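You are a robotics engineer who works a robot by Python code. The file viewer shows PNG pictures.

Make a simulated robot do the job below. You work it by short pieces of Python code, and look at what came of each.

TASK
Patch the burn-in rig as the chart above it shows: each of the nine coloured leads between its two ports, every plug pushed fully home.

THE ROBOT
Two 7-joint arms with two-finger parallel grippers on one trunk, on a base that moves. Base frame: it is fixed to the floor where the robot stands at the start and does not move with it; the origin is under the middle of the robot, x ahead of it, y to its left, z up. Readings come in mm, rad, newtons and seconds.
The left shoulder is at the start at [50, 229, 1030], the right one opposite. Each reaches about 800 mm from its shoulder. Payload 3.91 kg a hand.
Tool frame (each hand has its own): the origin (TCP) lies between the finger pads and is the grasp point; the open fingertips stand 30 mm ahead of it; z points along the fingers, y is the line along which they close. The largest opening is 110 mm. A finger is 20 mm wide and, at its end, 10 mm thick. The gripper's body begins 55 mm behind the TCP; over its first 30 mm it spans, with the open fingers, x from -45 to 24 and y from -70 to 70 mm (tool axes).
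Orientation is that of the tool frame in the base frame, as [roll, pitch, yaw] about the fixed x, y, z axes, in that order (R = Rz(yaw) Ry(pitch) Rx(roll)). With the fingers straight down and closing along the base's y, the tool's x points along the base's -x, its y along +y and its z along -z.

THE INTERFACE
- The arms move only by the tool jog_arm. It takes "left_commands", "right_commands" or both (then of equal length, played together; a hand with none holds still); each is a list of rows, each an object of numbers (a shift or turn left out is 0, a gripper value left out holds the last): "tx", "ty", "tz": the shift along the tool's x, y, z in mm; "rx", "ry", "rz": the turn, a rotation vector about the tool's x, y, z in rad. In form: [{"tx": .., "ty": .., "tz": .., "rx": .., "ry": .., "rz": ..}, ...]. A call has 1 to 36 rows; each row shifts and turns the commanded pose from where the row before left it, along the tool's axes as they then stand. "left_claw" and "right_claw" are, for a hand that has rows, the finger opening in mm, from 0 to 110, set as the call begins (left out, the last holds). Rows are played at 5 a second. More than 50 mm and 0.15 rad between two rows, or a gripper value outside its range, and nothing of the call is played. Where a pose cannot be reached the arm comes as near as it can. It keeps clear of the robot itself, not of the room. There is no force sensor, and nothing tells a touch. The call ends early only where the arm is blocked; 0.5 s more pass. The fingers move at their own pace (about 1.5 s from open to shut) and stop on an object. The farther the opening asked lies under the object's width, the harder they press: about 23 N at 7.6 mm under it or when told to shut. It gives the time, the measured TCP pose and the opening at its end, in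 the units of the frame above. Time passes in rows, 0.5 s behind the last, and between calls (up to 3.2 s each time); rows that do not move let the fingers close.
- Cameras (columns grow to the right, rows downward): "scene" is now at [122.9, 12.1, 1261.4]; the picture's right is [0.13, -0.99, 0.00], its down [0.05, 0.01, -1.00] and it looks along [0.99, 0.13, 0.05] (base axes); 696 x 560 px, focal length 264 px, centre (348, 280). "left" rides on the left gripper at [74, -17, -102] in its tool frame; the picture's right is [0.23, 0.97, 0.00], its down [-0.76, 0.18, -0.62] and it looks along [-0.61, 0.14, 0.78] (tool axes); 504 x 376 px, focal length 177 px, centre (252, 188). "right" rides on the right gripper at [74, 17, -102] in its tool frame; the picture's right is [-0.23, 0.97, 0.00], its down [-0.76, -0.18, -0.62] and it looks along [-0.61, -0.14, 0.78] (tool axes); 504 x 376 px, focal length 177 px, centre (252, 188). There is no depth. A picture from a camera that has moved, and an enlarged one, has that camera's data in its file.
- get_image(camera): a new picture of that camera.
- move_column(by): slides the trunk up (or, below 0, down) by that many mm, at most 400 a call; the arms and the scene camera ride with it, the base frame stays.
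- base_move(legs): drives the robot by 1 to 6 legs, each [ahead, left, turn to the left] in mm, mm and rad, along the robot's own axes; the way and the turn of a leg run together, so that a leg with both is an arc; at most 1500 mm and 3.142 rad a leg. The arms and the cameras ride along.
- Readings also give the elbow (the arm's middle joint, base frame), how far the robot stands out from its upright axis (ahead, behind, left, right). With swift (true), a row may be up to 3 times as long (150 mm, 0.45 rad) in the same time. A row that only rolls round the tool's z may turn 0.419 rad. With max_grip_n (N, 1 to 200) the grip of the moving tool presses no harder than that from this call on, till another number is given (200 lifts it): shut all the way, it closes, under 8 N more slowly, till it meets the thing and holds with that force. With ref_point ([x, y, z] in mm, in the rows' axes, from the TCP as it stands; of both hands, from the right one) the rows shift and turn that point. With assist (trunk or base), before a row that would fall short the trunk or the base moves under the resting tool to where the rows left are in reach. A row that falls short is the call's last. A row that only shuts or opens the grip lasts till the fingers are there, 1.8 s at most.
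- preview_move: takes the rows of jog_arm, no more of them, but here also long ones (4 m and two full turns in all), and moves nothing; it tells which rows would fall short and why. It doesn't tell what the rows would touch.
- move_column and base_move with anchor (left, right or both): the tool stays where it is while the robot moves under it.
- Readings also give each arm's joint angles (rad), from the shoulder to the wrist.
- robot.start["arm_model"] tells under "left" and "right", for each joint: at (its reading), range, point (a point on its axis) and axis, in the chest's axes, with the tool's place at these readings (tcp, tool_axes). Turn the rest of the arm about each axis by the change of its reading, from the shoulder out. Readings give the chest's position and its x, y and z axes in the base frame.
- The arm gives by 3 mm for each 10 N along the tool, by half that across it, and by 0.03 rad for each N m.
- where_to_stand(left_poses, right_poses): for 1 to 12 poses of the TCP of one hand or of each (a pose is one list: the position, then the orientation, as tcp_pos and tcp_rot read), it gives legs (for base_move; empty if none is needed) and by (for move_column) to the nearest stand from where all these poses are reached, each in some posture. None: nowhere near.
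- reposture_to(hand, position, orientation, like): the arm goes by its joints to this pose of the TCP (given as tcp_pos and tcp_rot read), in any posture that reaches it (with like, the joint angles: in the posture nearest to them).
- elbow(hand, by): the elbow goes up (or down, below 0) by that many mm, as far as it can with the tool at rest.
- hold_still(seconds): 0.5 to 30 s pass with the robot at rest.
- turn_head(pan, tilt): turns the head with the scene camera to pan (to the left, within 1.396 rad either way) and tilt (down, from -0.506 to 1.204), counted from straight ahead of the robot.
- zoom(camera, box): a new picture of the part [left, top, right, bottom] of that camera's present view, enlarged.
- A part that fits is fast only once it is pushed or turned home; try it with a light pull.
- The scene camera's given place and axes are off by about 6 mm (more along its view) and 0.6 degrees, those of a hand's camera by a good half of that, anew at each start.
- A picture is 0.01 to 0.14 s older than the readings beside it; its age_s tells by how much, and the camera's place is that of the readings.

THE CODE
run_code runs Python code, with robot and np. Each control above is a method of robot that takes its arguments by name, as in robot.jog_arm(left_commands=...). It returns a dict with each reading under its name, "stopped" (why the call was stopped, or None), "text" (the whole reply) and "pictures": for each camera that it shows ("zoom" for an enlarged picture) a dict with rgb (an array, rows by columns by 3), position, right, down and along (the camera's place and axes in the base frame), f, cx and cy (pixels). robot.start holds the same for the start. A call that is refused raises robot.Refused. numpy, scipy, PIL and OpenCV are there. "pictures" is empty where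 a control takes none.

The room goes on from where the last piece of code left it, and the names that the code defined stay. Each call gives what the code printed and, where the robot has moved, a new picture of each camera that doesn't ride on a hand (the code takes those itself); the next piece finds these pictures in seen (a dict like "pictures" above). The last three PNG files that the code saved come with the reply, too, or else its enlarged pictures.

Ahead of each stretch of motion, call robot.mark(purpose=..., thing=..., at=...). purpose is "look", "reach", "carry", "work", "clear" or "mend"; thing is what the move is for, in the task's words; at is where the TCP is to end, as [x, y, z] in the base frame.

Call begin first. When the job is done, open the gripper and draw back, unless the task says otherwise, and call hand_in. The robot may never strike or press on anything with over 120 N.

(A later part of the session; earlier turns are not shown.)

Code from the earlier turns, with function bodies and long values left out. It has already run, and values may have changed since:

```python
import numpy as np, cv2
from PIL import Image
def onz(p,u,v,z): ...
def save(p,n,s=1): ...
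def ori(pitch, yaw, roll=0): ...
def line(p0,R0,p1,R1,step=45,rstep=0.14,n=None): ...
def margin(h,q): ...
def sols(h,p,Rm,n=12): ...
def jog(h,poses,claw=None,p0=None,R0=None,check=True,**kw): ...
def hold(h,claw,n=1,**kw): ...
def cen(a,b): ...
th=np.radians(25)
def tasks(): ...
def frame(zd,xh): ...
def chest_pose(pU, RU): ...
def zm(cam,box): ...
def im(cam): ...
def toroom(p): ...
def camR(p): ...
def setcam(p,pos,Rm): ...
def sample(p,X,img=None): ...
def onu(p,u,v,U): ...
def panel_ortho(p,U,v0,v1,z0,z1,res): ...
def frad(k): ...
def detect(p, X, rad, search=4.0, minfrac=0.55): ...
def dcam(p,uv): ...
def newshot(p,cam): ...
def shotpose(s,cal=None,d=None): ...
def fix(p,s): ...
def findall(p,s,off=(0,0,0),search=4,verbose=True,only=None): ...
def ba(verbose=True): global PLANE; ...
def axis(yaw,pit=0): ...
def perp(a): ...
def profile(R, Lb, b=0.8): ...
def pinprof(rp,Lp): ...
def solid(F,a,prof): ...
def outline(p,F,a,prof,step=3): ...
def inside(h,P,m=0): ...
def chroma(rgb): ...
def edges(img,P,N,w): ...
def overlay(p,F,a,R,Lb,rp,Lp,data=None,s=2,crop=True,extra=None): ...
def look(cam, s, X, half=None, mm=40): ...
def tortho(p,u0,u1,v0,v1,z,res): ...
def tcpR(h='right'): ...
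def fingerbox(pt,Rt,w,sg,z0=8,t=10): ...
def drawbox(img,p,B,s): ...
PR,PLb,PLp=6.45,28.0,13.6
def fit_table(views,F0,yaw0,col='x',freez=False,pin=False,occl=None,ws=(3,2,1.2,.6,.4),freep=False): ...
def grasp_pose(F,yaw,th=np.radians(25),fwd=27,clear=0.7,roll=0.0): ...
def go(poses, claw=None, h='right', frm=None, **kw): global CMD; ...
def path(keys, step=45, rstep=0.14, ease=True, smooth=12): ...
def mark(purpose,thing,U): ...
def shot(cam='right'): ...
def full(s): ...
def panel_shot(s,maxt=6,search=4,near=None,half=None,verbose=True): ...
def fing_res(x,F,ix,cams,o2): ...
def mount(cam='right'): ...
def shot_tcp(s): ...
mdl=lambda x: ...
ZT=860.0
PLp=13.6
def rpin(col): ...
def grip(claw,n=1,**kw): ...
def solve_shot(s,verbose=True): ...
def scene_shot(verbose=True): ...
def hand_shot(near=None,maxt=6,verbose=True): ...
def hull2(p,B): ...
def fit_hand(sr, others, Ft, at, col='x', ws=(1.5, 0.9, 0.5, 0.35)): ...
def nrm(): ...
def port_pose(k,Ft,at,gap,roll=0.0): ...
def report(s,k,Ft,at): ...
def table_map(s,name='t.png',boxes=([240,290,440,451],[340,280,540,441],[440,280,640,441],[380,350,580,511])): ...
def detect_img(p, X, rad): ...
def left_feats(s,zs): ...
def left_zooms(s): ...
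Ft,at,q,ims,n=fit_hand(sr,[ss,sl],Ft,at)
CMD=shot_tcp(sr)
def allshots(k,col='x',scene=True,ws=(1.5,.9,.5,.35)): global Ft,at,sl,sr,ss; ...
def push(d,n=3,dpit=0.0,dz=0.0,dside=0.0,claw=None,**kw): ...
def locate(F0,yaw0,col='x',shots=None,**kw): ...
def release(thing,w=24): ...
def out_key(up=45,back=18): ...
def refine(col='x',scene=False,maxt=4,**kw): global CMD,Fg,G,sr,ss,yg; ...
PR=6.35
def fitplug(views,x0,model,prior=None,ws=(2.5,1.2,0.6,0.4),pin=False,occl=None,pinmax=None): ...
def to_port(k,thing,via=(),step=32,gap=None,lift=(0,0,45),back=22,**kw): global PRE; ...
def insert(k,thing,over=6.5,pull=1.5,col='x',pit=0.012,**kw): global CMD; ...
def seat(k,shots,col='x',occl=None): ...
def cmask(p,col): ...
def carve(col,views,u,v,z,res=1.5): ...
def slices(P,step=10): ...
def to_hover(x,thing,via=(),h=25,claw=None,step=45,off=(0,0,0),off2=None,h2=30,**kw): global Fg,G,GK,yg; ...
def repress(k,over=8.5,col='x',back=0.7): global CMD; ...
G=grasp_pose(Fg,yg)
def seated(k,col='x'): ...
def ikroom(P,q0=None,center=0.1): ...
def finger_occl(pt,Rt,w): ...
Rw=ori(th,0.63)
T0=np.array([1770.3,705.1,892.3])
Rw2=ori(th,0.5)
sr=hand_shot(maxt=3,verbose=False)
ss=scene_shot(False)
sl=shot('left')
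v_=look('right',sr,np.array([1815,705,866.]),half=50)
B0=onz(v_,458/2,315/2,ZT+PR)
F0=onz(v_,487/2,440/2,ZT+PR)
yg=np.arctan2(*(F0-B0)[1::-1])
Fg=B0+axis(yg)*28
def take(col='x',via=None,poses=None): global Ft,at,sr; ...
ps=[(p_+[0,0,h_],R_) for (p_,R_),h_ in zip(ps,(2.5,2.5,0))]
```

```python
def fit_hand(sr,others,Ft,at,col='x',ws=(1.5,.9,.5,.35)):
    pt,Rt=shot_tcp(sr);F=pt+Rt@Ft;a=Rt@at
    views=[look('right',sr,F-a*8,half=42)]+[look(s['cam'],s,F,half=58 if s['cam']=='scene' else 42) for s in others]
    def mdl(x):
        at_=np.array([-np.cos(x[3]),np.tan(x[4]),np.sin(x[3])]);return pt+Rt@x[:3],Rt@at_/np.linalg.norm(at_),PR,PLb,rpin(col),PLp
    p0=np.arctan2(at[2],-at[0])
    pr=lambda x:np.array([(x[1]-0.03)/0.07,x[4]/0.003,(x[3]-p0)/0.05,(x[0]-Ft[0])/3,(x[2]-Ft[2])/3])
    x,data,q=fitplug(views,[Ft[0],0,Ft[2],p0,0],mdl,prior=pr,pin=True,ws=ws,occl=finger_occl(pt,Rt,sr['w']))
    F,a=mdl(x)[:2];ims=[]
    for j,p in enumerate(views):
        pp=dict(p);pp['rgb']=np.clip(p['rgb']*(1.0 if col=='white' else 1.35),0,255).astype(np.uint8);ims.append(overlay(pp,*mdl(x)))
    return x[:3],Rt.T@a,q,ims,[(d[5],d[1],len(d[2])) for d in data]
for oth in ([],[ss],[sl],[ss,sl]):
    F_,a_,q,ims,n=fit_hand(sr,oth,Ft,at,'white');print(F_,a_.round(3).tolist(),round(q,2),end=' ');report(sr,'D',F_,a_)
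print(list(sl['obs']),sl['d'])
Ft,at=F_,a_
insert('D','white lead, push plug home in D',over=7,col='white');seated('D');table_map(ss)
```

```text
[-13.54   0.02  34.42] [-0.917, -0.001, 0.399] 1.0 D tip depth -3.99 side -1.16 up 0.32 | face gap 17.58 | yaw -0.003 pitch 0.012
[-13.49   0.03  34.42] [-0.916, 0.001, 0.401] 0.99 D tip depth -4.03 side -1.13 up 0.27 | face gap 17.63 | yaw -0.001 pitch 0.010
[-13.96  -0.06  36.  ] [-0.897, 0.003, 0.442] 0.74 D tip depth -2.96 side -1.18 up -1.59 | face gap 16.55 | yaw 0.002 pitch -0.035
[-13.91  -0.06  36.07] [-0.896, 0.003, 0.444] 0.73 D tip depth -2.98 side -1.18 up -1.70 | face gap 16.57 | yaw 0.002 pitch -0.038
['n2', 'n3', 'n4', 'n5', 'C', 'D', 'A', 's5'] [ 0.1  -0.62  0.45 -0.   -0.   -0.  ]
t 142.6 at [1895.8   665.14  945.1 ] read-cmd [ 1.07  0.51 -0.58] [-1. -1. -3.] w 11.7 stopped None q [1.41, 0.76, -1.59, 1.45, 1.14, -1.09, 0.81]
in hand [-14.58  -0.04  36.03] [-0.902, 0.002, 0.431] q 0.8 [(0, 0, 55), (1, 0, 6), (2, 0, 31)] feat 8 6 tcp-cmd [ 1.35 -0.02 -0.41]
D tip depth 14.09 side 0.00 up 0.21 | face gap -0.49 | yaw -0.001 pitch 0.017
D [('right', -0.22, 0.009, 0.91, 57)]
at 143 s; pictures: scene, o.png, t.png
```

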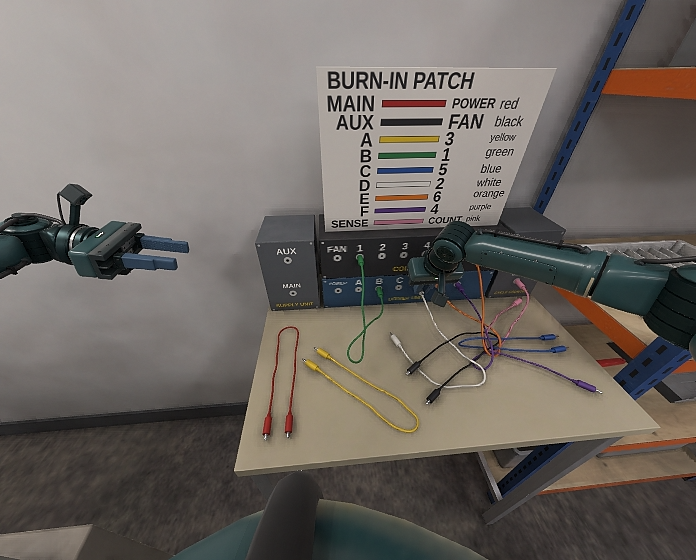

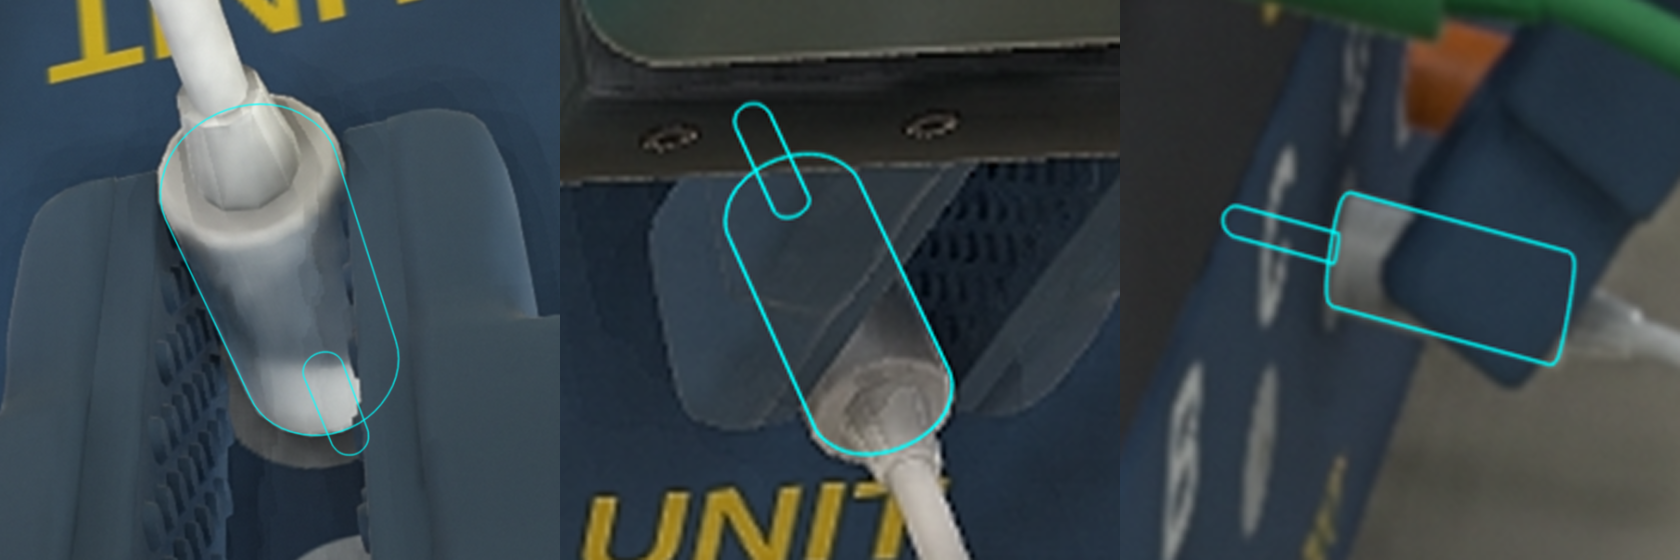

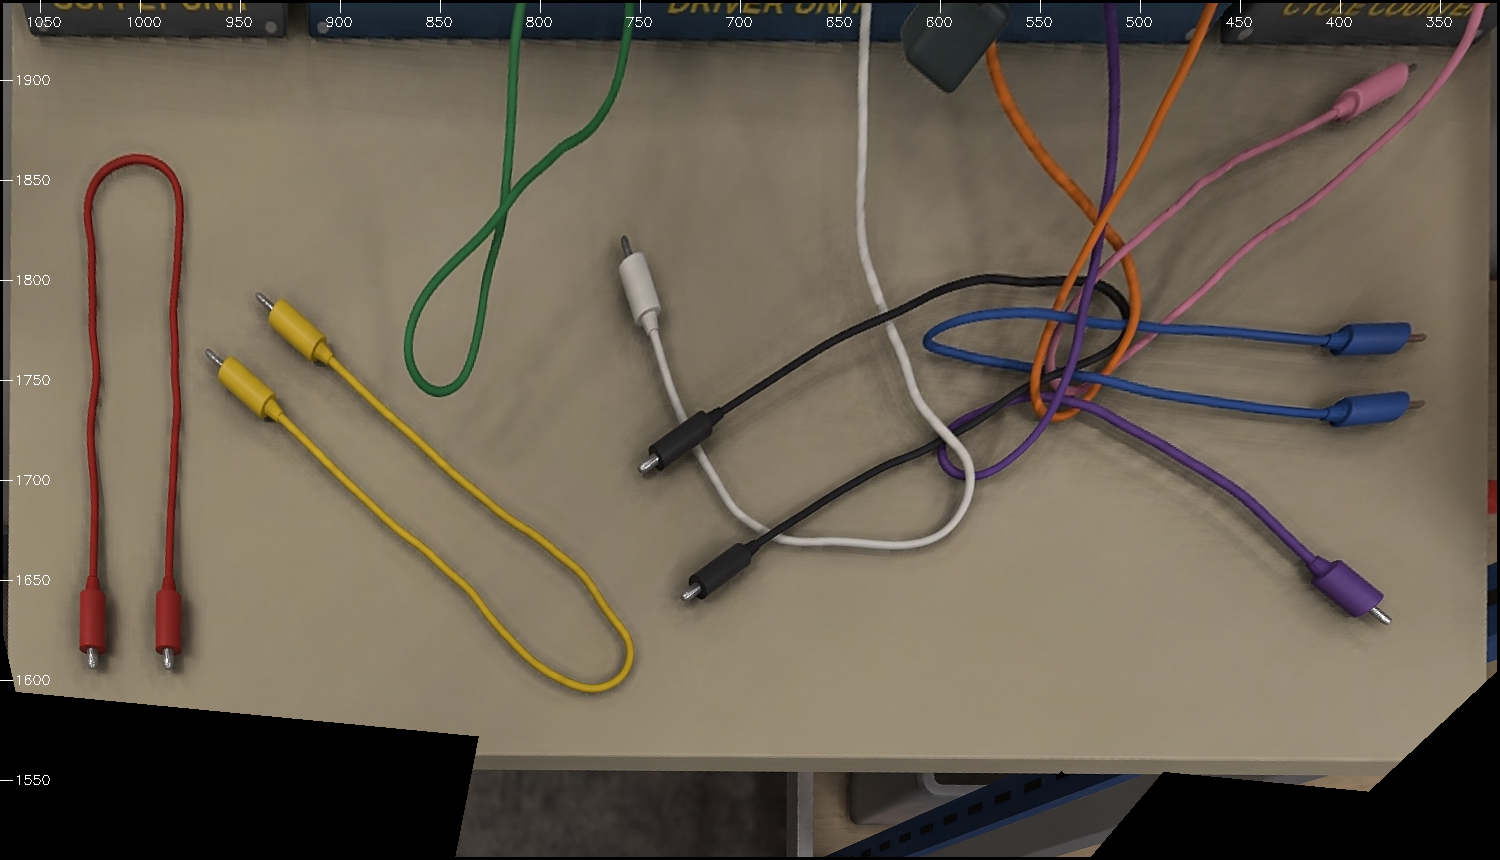

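```python
x=locate([1772,369],-1.52,shots=[ss],pin=True)
release('white lead, plug in D',24)
to_hover(x,'blue lead, first plug',via=[out_key(45,20),(np.array([1770,640,1020.]),ori(th,-0.1)),(np.array([1735,500,1020.]),ori(th,-0.8))],h=18,h2=45)
x=refine();ss=scene_shot(False);sl=shot('left');left_feats(sl,left_zooms(sl));solve_shot(sl,False)
a=seat('D',[ss,sl])+seat('n1',[ss,sl]);Image.fromarray(np.hstack(a)).resize((1600,400)).save('s.png')
save(look('scene',ss,np.array([1770,550,885.])),'k.png',1.5)
```

```text
plug [1770.976, 371.175, 866.349, -1.541, 0.001] q 0.99
t 143.2 w 23.9 at [1894.29  665.25  946.7 ] None
t 146.9 at [1770.24  398.73  910.8 ] read-cmd [0.07 0.56 0.69] [-2.  1.  5.] w 23.9 stopped None q [1.38, 1.12, -1.66, 1.39, 1.11, -1.43, 1.9]
tcp-cmd [0.42 0.48 0.47] feat 1
plug [1770.723, 371.538, 866.362, -1.56, 0.0] q 0.96
D [('scene', 0.04, 0.016, 0.89, 88), ('left', -0.59, 0.038, 0.71, 81)]
n1 [('scene', -0.68, 0.008, 0.96, 89), ('left', 0.14, 0.0, 0.87, 117)]
at 147 s; pictures: scene, o.png, s.png, k.png
```

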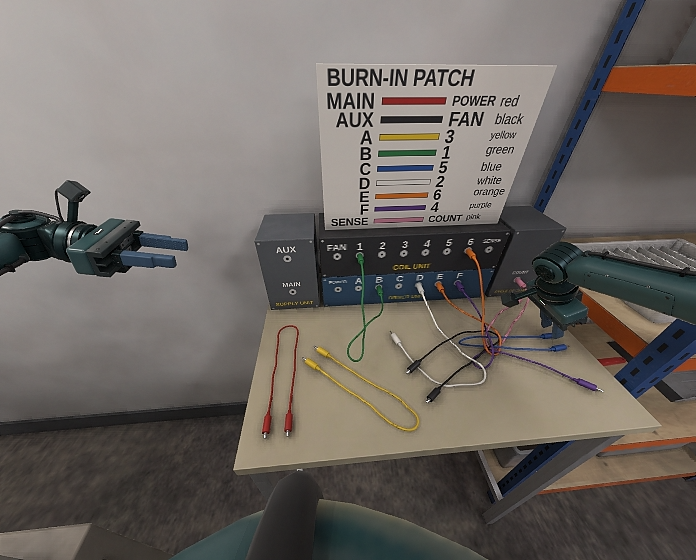

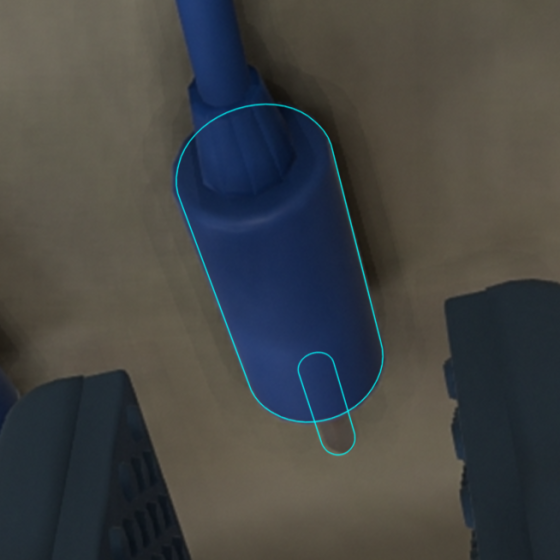

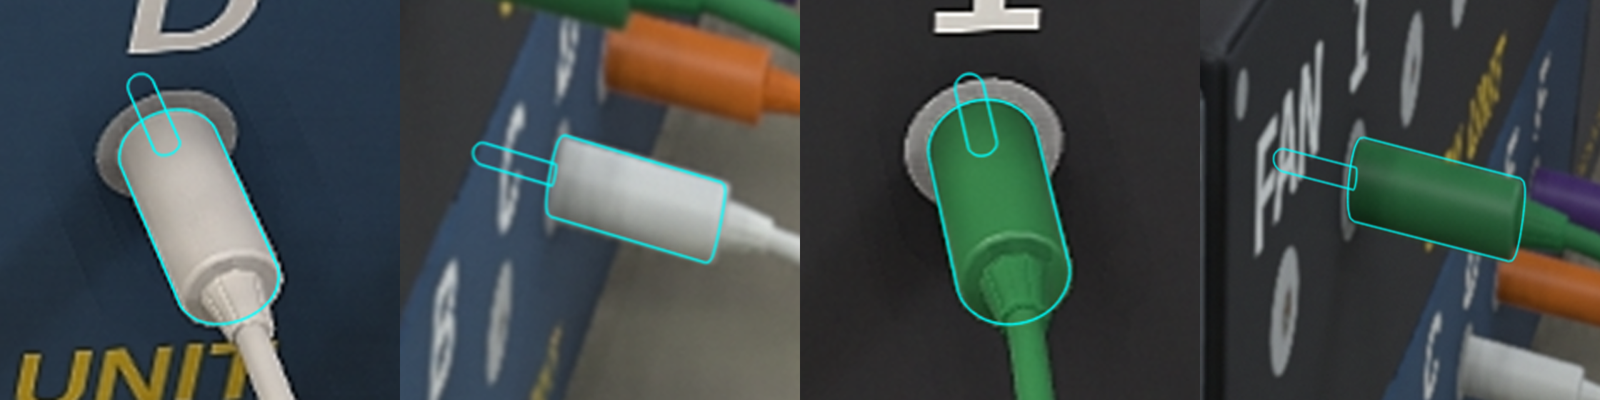

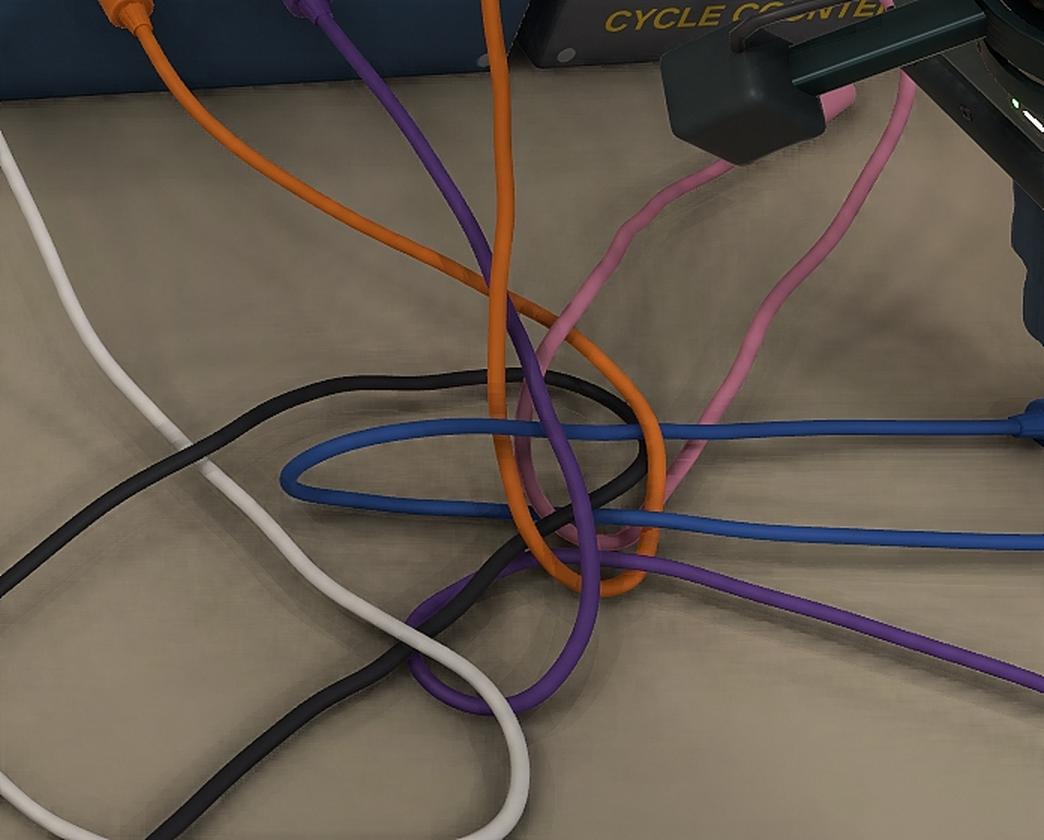

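```python
take()
mark('carry','blue lead, plug to port C',port_pose('C',Ft,at,0)[0])
go(path([CMD,(np.array([1762,420,945.]),ori(th,-1.3)),(np.array([1742,500,1000.]),ori(th,-0.6)),(np.array([1745,620,985.]),ori(th,0.15))],step=24,rstep=0.11,smooth=20))
ss=scene_shot(False);sr=shot('right');sl=shot('left')
table_map(ss);save(look('left',sl,np.array([1780,580,910]),half=42),'l.png',2)
F_,a_,q,ims,n=fit_hand(sr,[],Ft,at);print(F_,a_.round(3).tolist(),q)
```

```text
t 147.9 at [1770.56  398.35  892.  ] read-cmd [ 0.13 -0.19 -0.13] [ 1.  1. -1.] w 23.9 stopped None q [1.35, 1.1, -1.66, 1.36, 1.11, -1.4, 1.93]
t 148.7 w 11.6 at [1770.56  398.35  892.2 ] None
tcp-G [-0.09 -0.89 -0.07] expected [-12.81   0.    34.32] in hand [-12.75   0.04  34.63] [-0.909, 0.0, 0.416] q 1.0 [(0, 0, 62)]
t 152.6 at [1746.42  619.95  984.9 ] read-cmd [ 1.42 -0.05 -0.1 ] [ 4. -5. -7.] w 11.8 stopped None q [1.46, 1.26, -1.59, 2.08, 1.18, -1.15, 0.76]
[-13.07   0.03  35.21] [-0.907, 0.0, 0.42] 1.0
at 153 s; pictures: scene, o2.png, t.png, l.png
```

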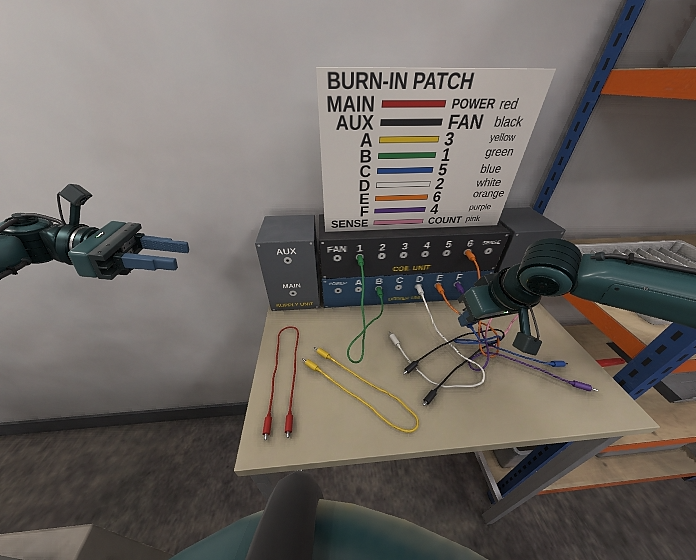

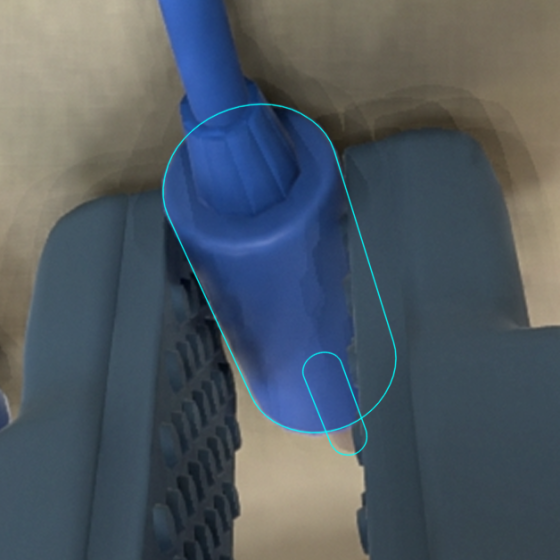

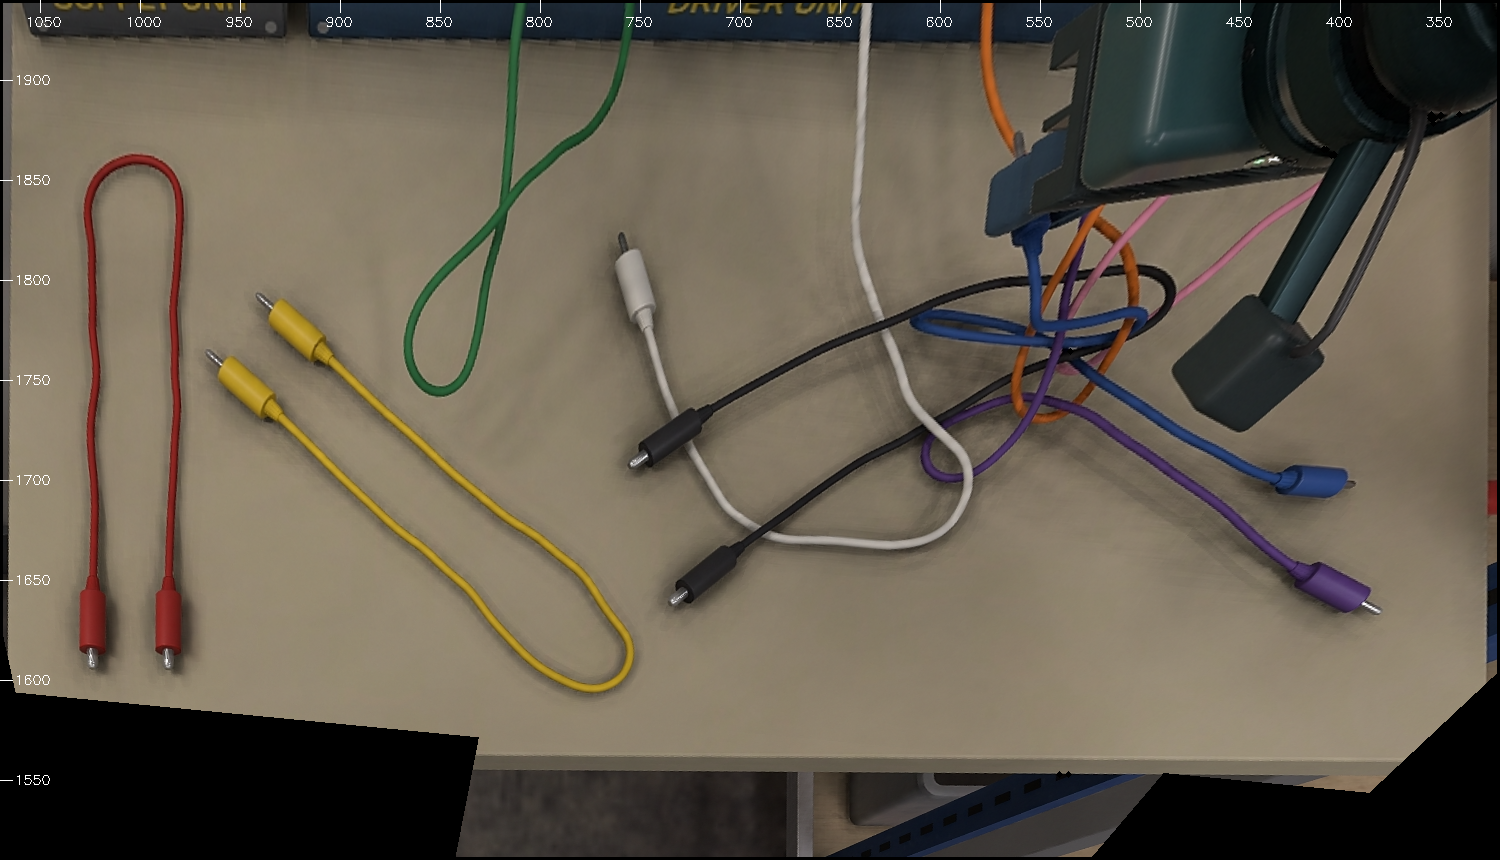

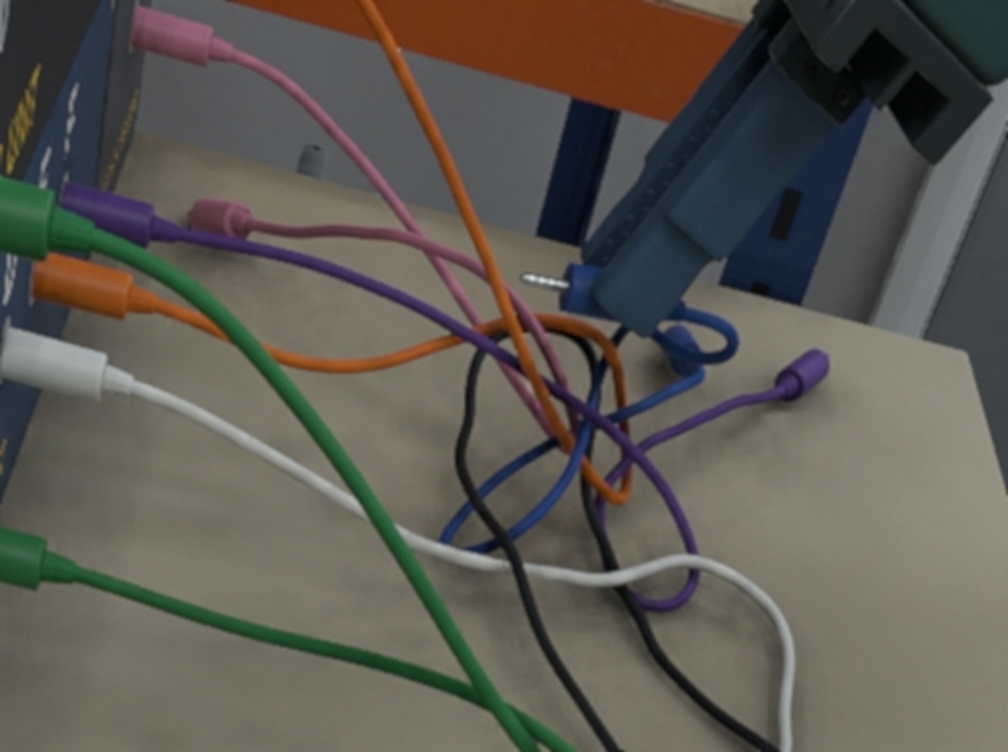

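```python
to_port('C','blue lead, plug to port C',lift=None,via=[(np.array([1795,700,975.]),ori(th,0.15))],step=16,back=22)
allshots('C');table_map(ss)
for oth in ([],[ss],[sl]):
    F_,a_,q,ims,n=fit_hand(sr,oth,Ft,at);print(F_,a_.round(3).tolist(),round(q,2),end=' ');report(sr,'C',F_,a_)
save(look('left',sl,np.array([1820,620,910]),half=50),'l.png',2)
```

```text
t 155.5 at [1881.39  717.12  945.6 ] read-cmd [ 0.91 -0.5  -0.12] [ 0.  2. -4.] w 11.8 stopped None q [1.44, 0.67, -1.62, 1.49, 1.13, -1.16, 0.94]
in hand [-13.     0.03  35.17] [-0.909, -0.0, 0.416] q 0.69 [(0, 0, 62), (2, 0, 28), (2, 1, 35)] feat 10 7 tcp-cmd [ 1.18 -0.78  0.55]
C tip depth -3.35 side -0.97 up 0.16 | face gap 16.95 | yaw -0.004 pitch 0.000
[-13.22   0.04  35.12] [-0.913, 0.001, 0.408] 1.0 C tip depth -3.18 side -0.95 up 0.41 | face gap 16.78 | yaw -0.003 pitch 0.009
[-13.31   0.04  35.24] [-0.913, 0.001, 0.408] 1.0 C tip depth -3.04 side -0.95 up 0.34 | face gap 16.64 | yaw -0.003 pitch 0.009
[-12.93   0.05  35.06] [-0.909, 0.0, 0.416] 0.69 C tip depth -3.46 side -0.94 up 0.23 | face gap 17.06 | yaw -0.004 pitch -0.000
at 156 s; pictures: scene, o.png, t.png, l.png
```

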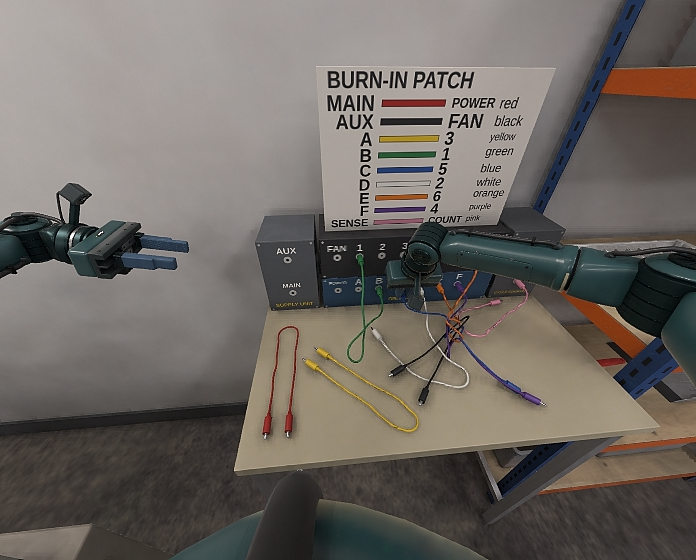

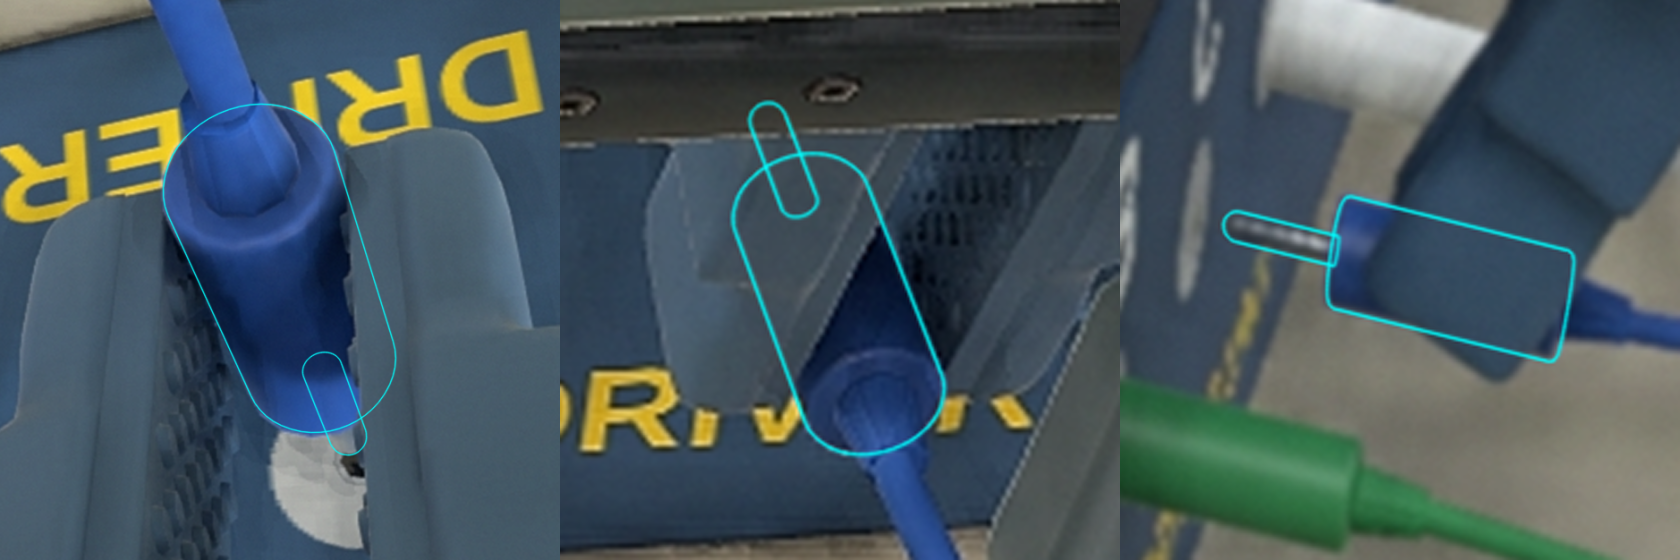

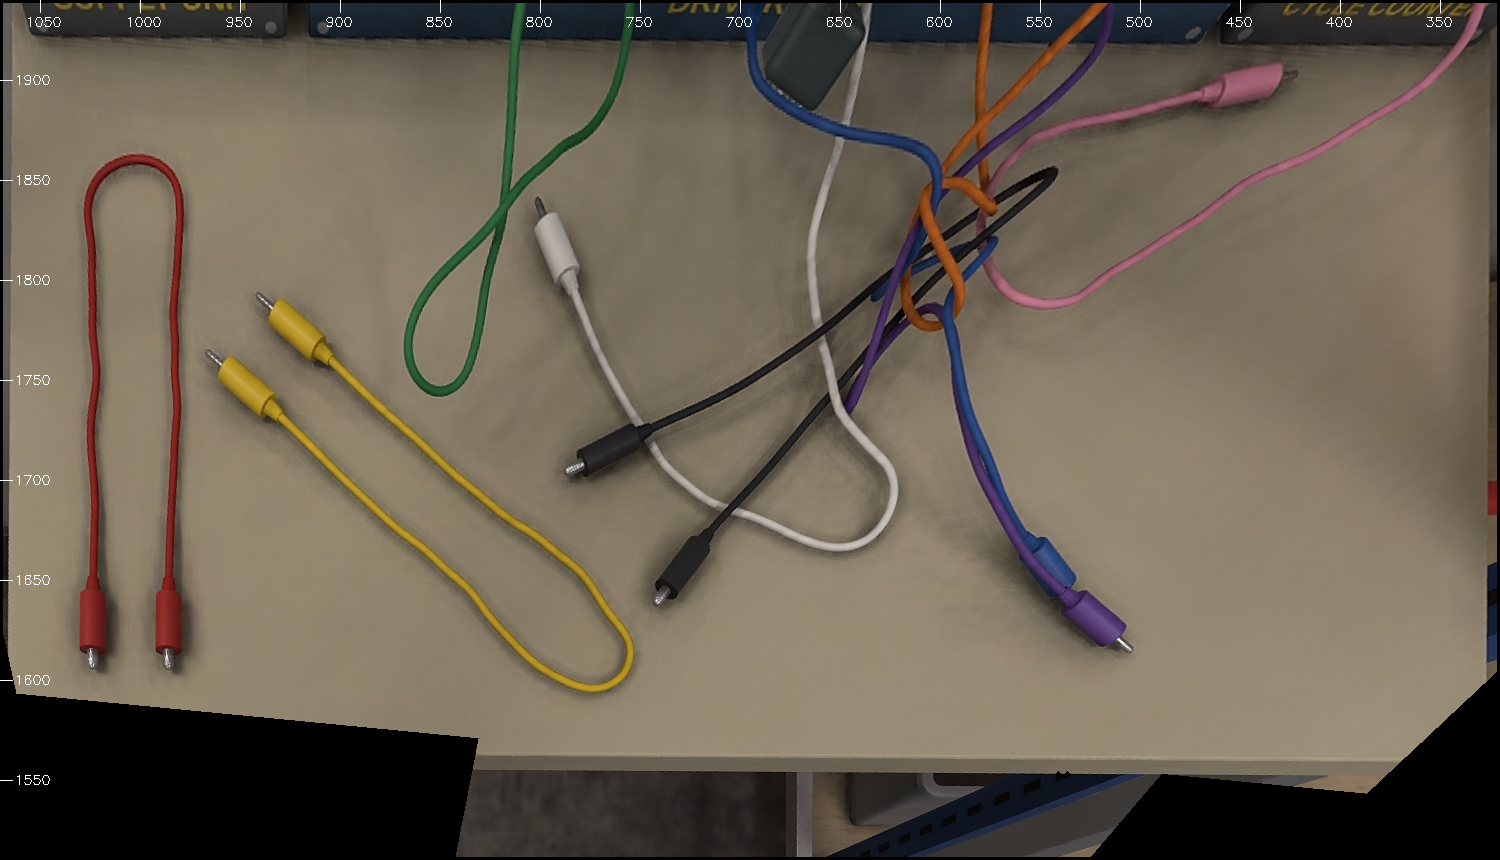

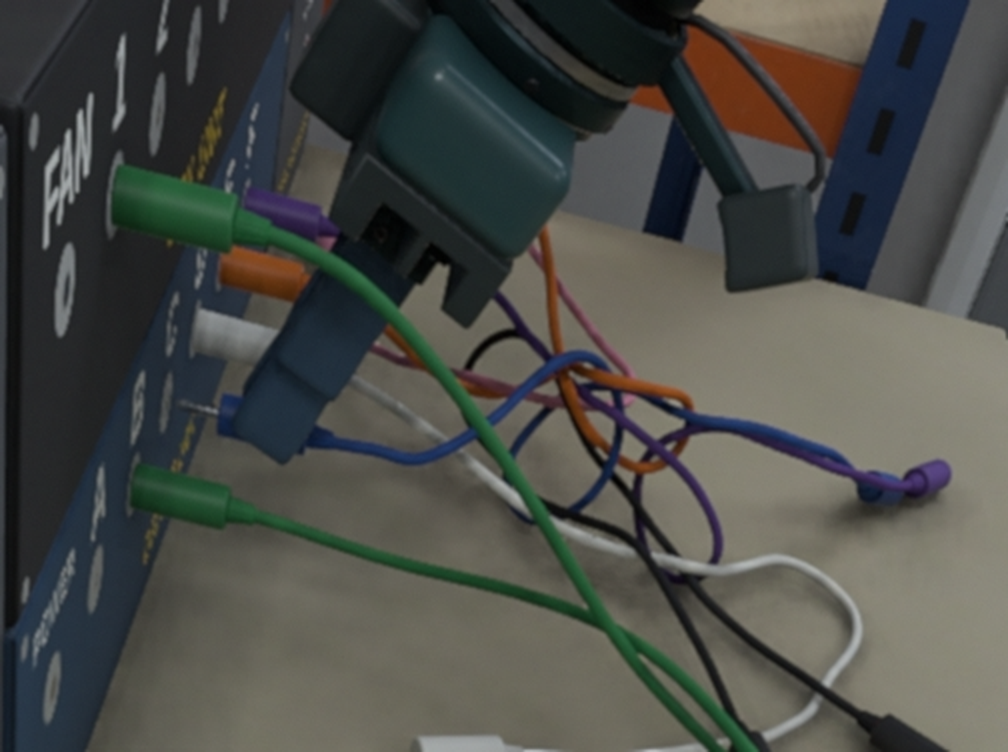

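```python
insert('C','blue lead, push plug home in C',over=7);seated('C');table_map(ss)
save(look('scene',ss,np.array([1790,610,895.])),'k.png',1.6)
```

```text
t 157.7 at [1898.54  716.93  945.9 ] read-cmd [ 1.41 -0.58 -0.21] [ 1. -1. -1.] w 11.8 stopped None q [1.43, 0.64, -1.61, 1.41, 1.15, -1.15, 0.88]
in hand [-12.93   0.05  34.53] [-0.909, -0.001, 0.417] q 0.88 [(0, 0, 61), (2, 0, 29)] feat 11 8 tcp-cmd [ 1.44 -0.1  -0.1 ]
C tip depth 13.24 side 0.01 up 0.49 | face gap 0.36 | yaw 0.000 pitch 0.001
C [('right', -0.26, 0.001, 1.0, 61)]
at 158 s; pictures: scene, o.png, t.png, k.png
```

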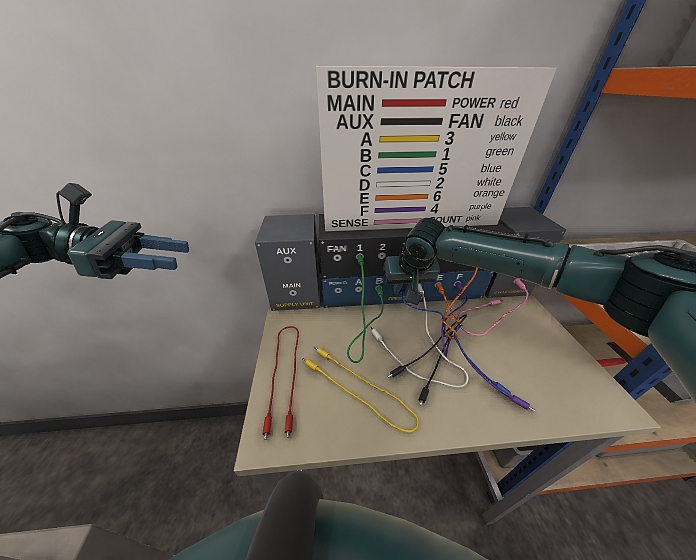

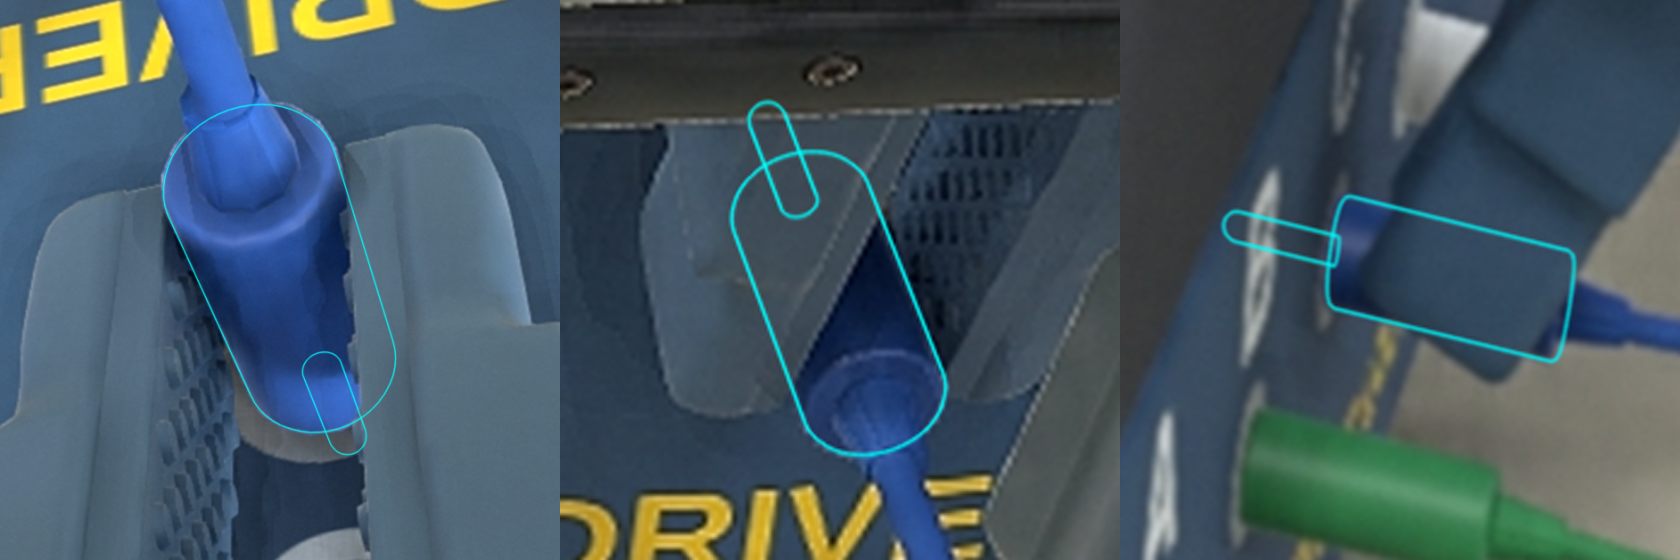

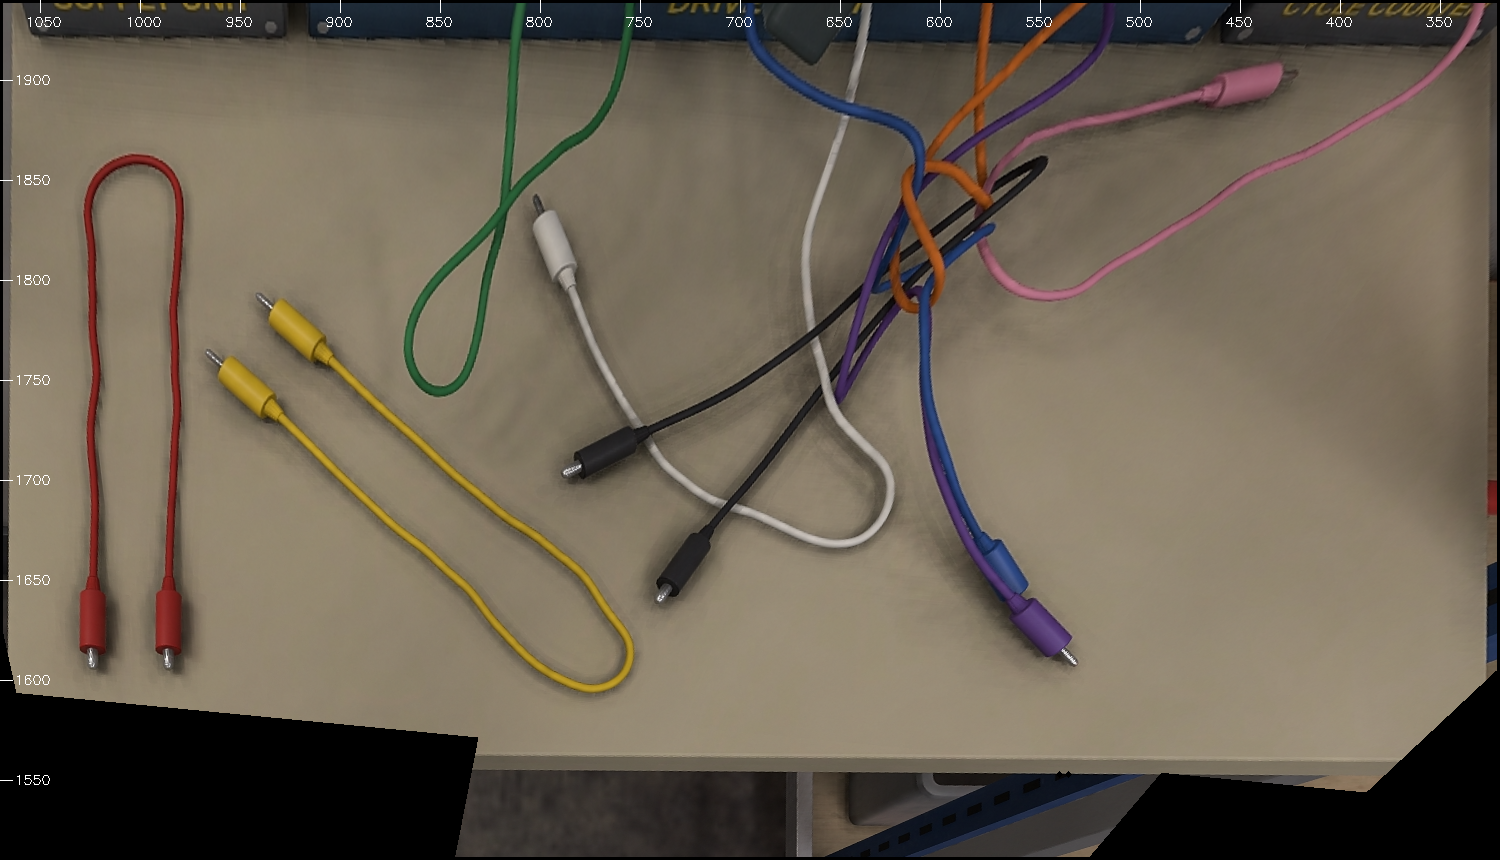

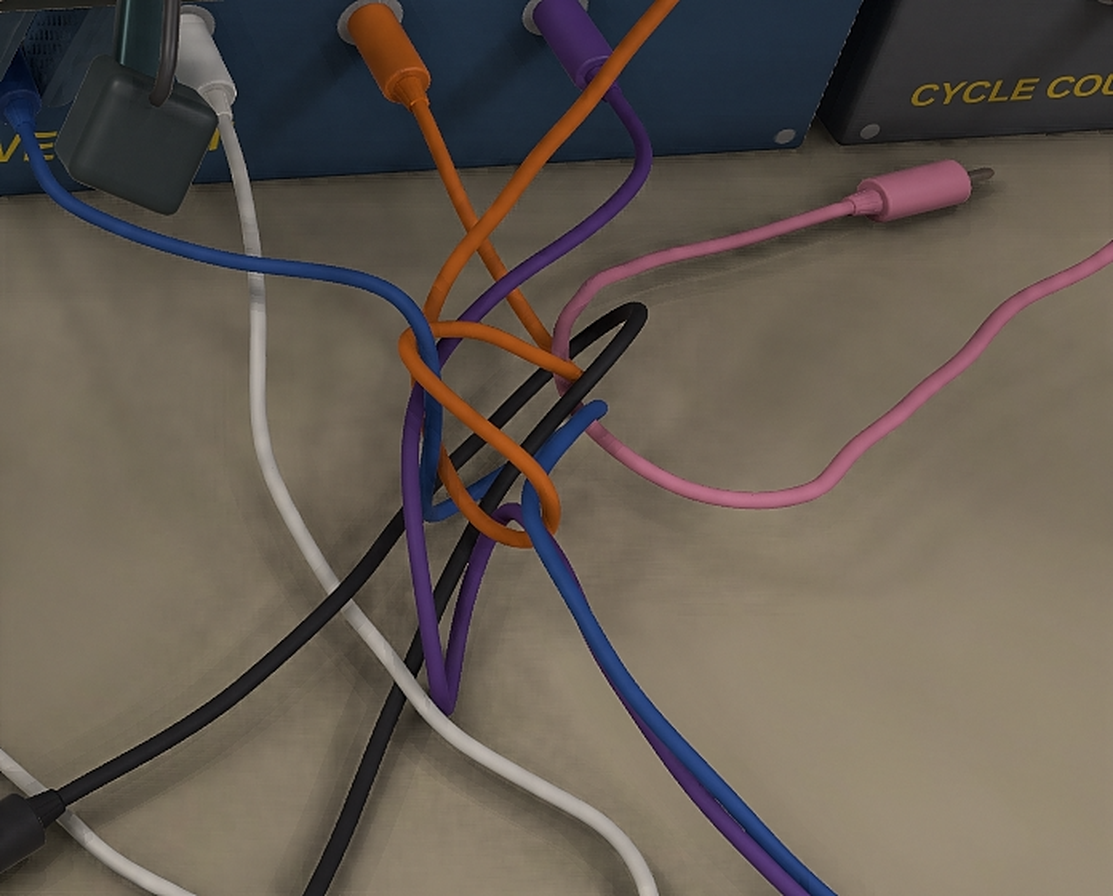

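```python
K1=look('left',sl,np.array([1805,605,895.]),half=42);K2=look('right',sr,np.array([1815,610,890.]),half=126);K3=look('scene',ss,np.array([1805,605,895.]))
Image.fromarray(np.clip(K1['rgb']*1.4,0,255).astype(np.uint8)).resize((1260,940),Image.LANCZOS).save('k1.png')
Image.fromarray(np.clip(K2['rgb'][::-1,::-1]*1.3,0,255).astype(np.uint8)).resize((1260,940),Image.LANCZOS).save('k2.png')
Image.fromarray(np.clip(K3['rgb'][130:430,170:530]*1.4,0,255).astype(np.uint8)).resize((1260,1050),Image.LANCZOS).save('k3.png')
```

```text
at 158 s; pictures: k1.png, k2.png, k3.png
```

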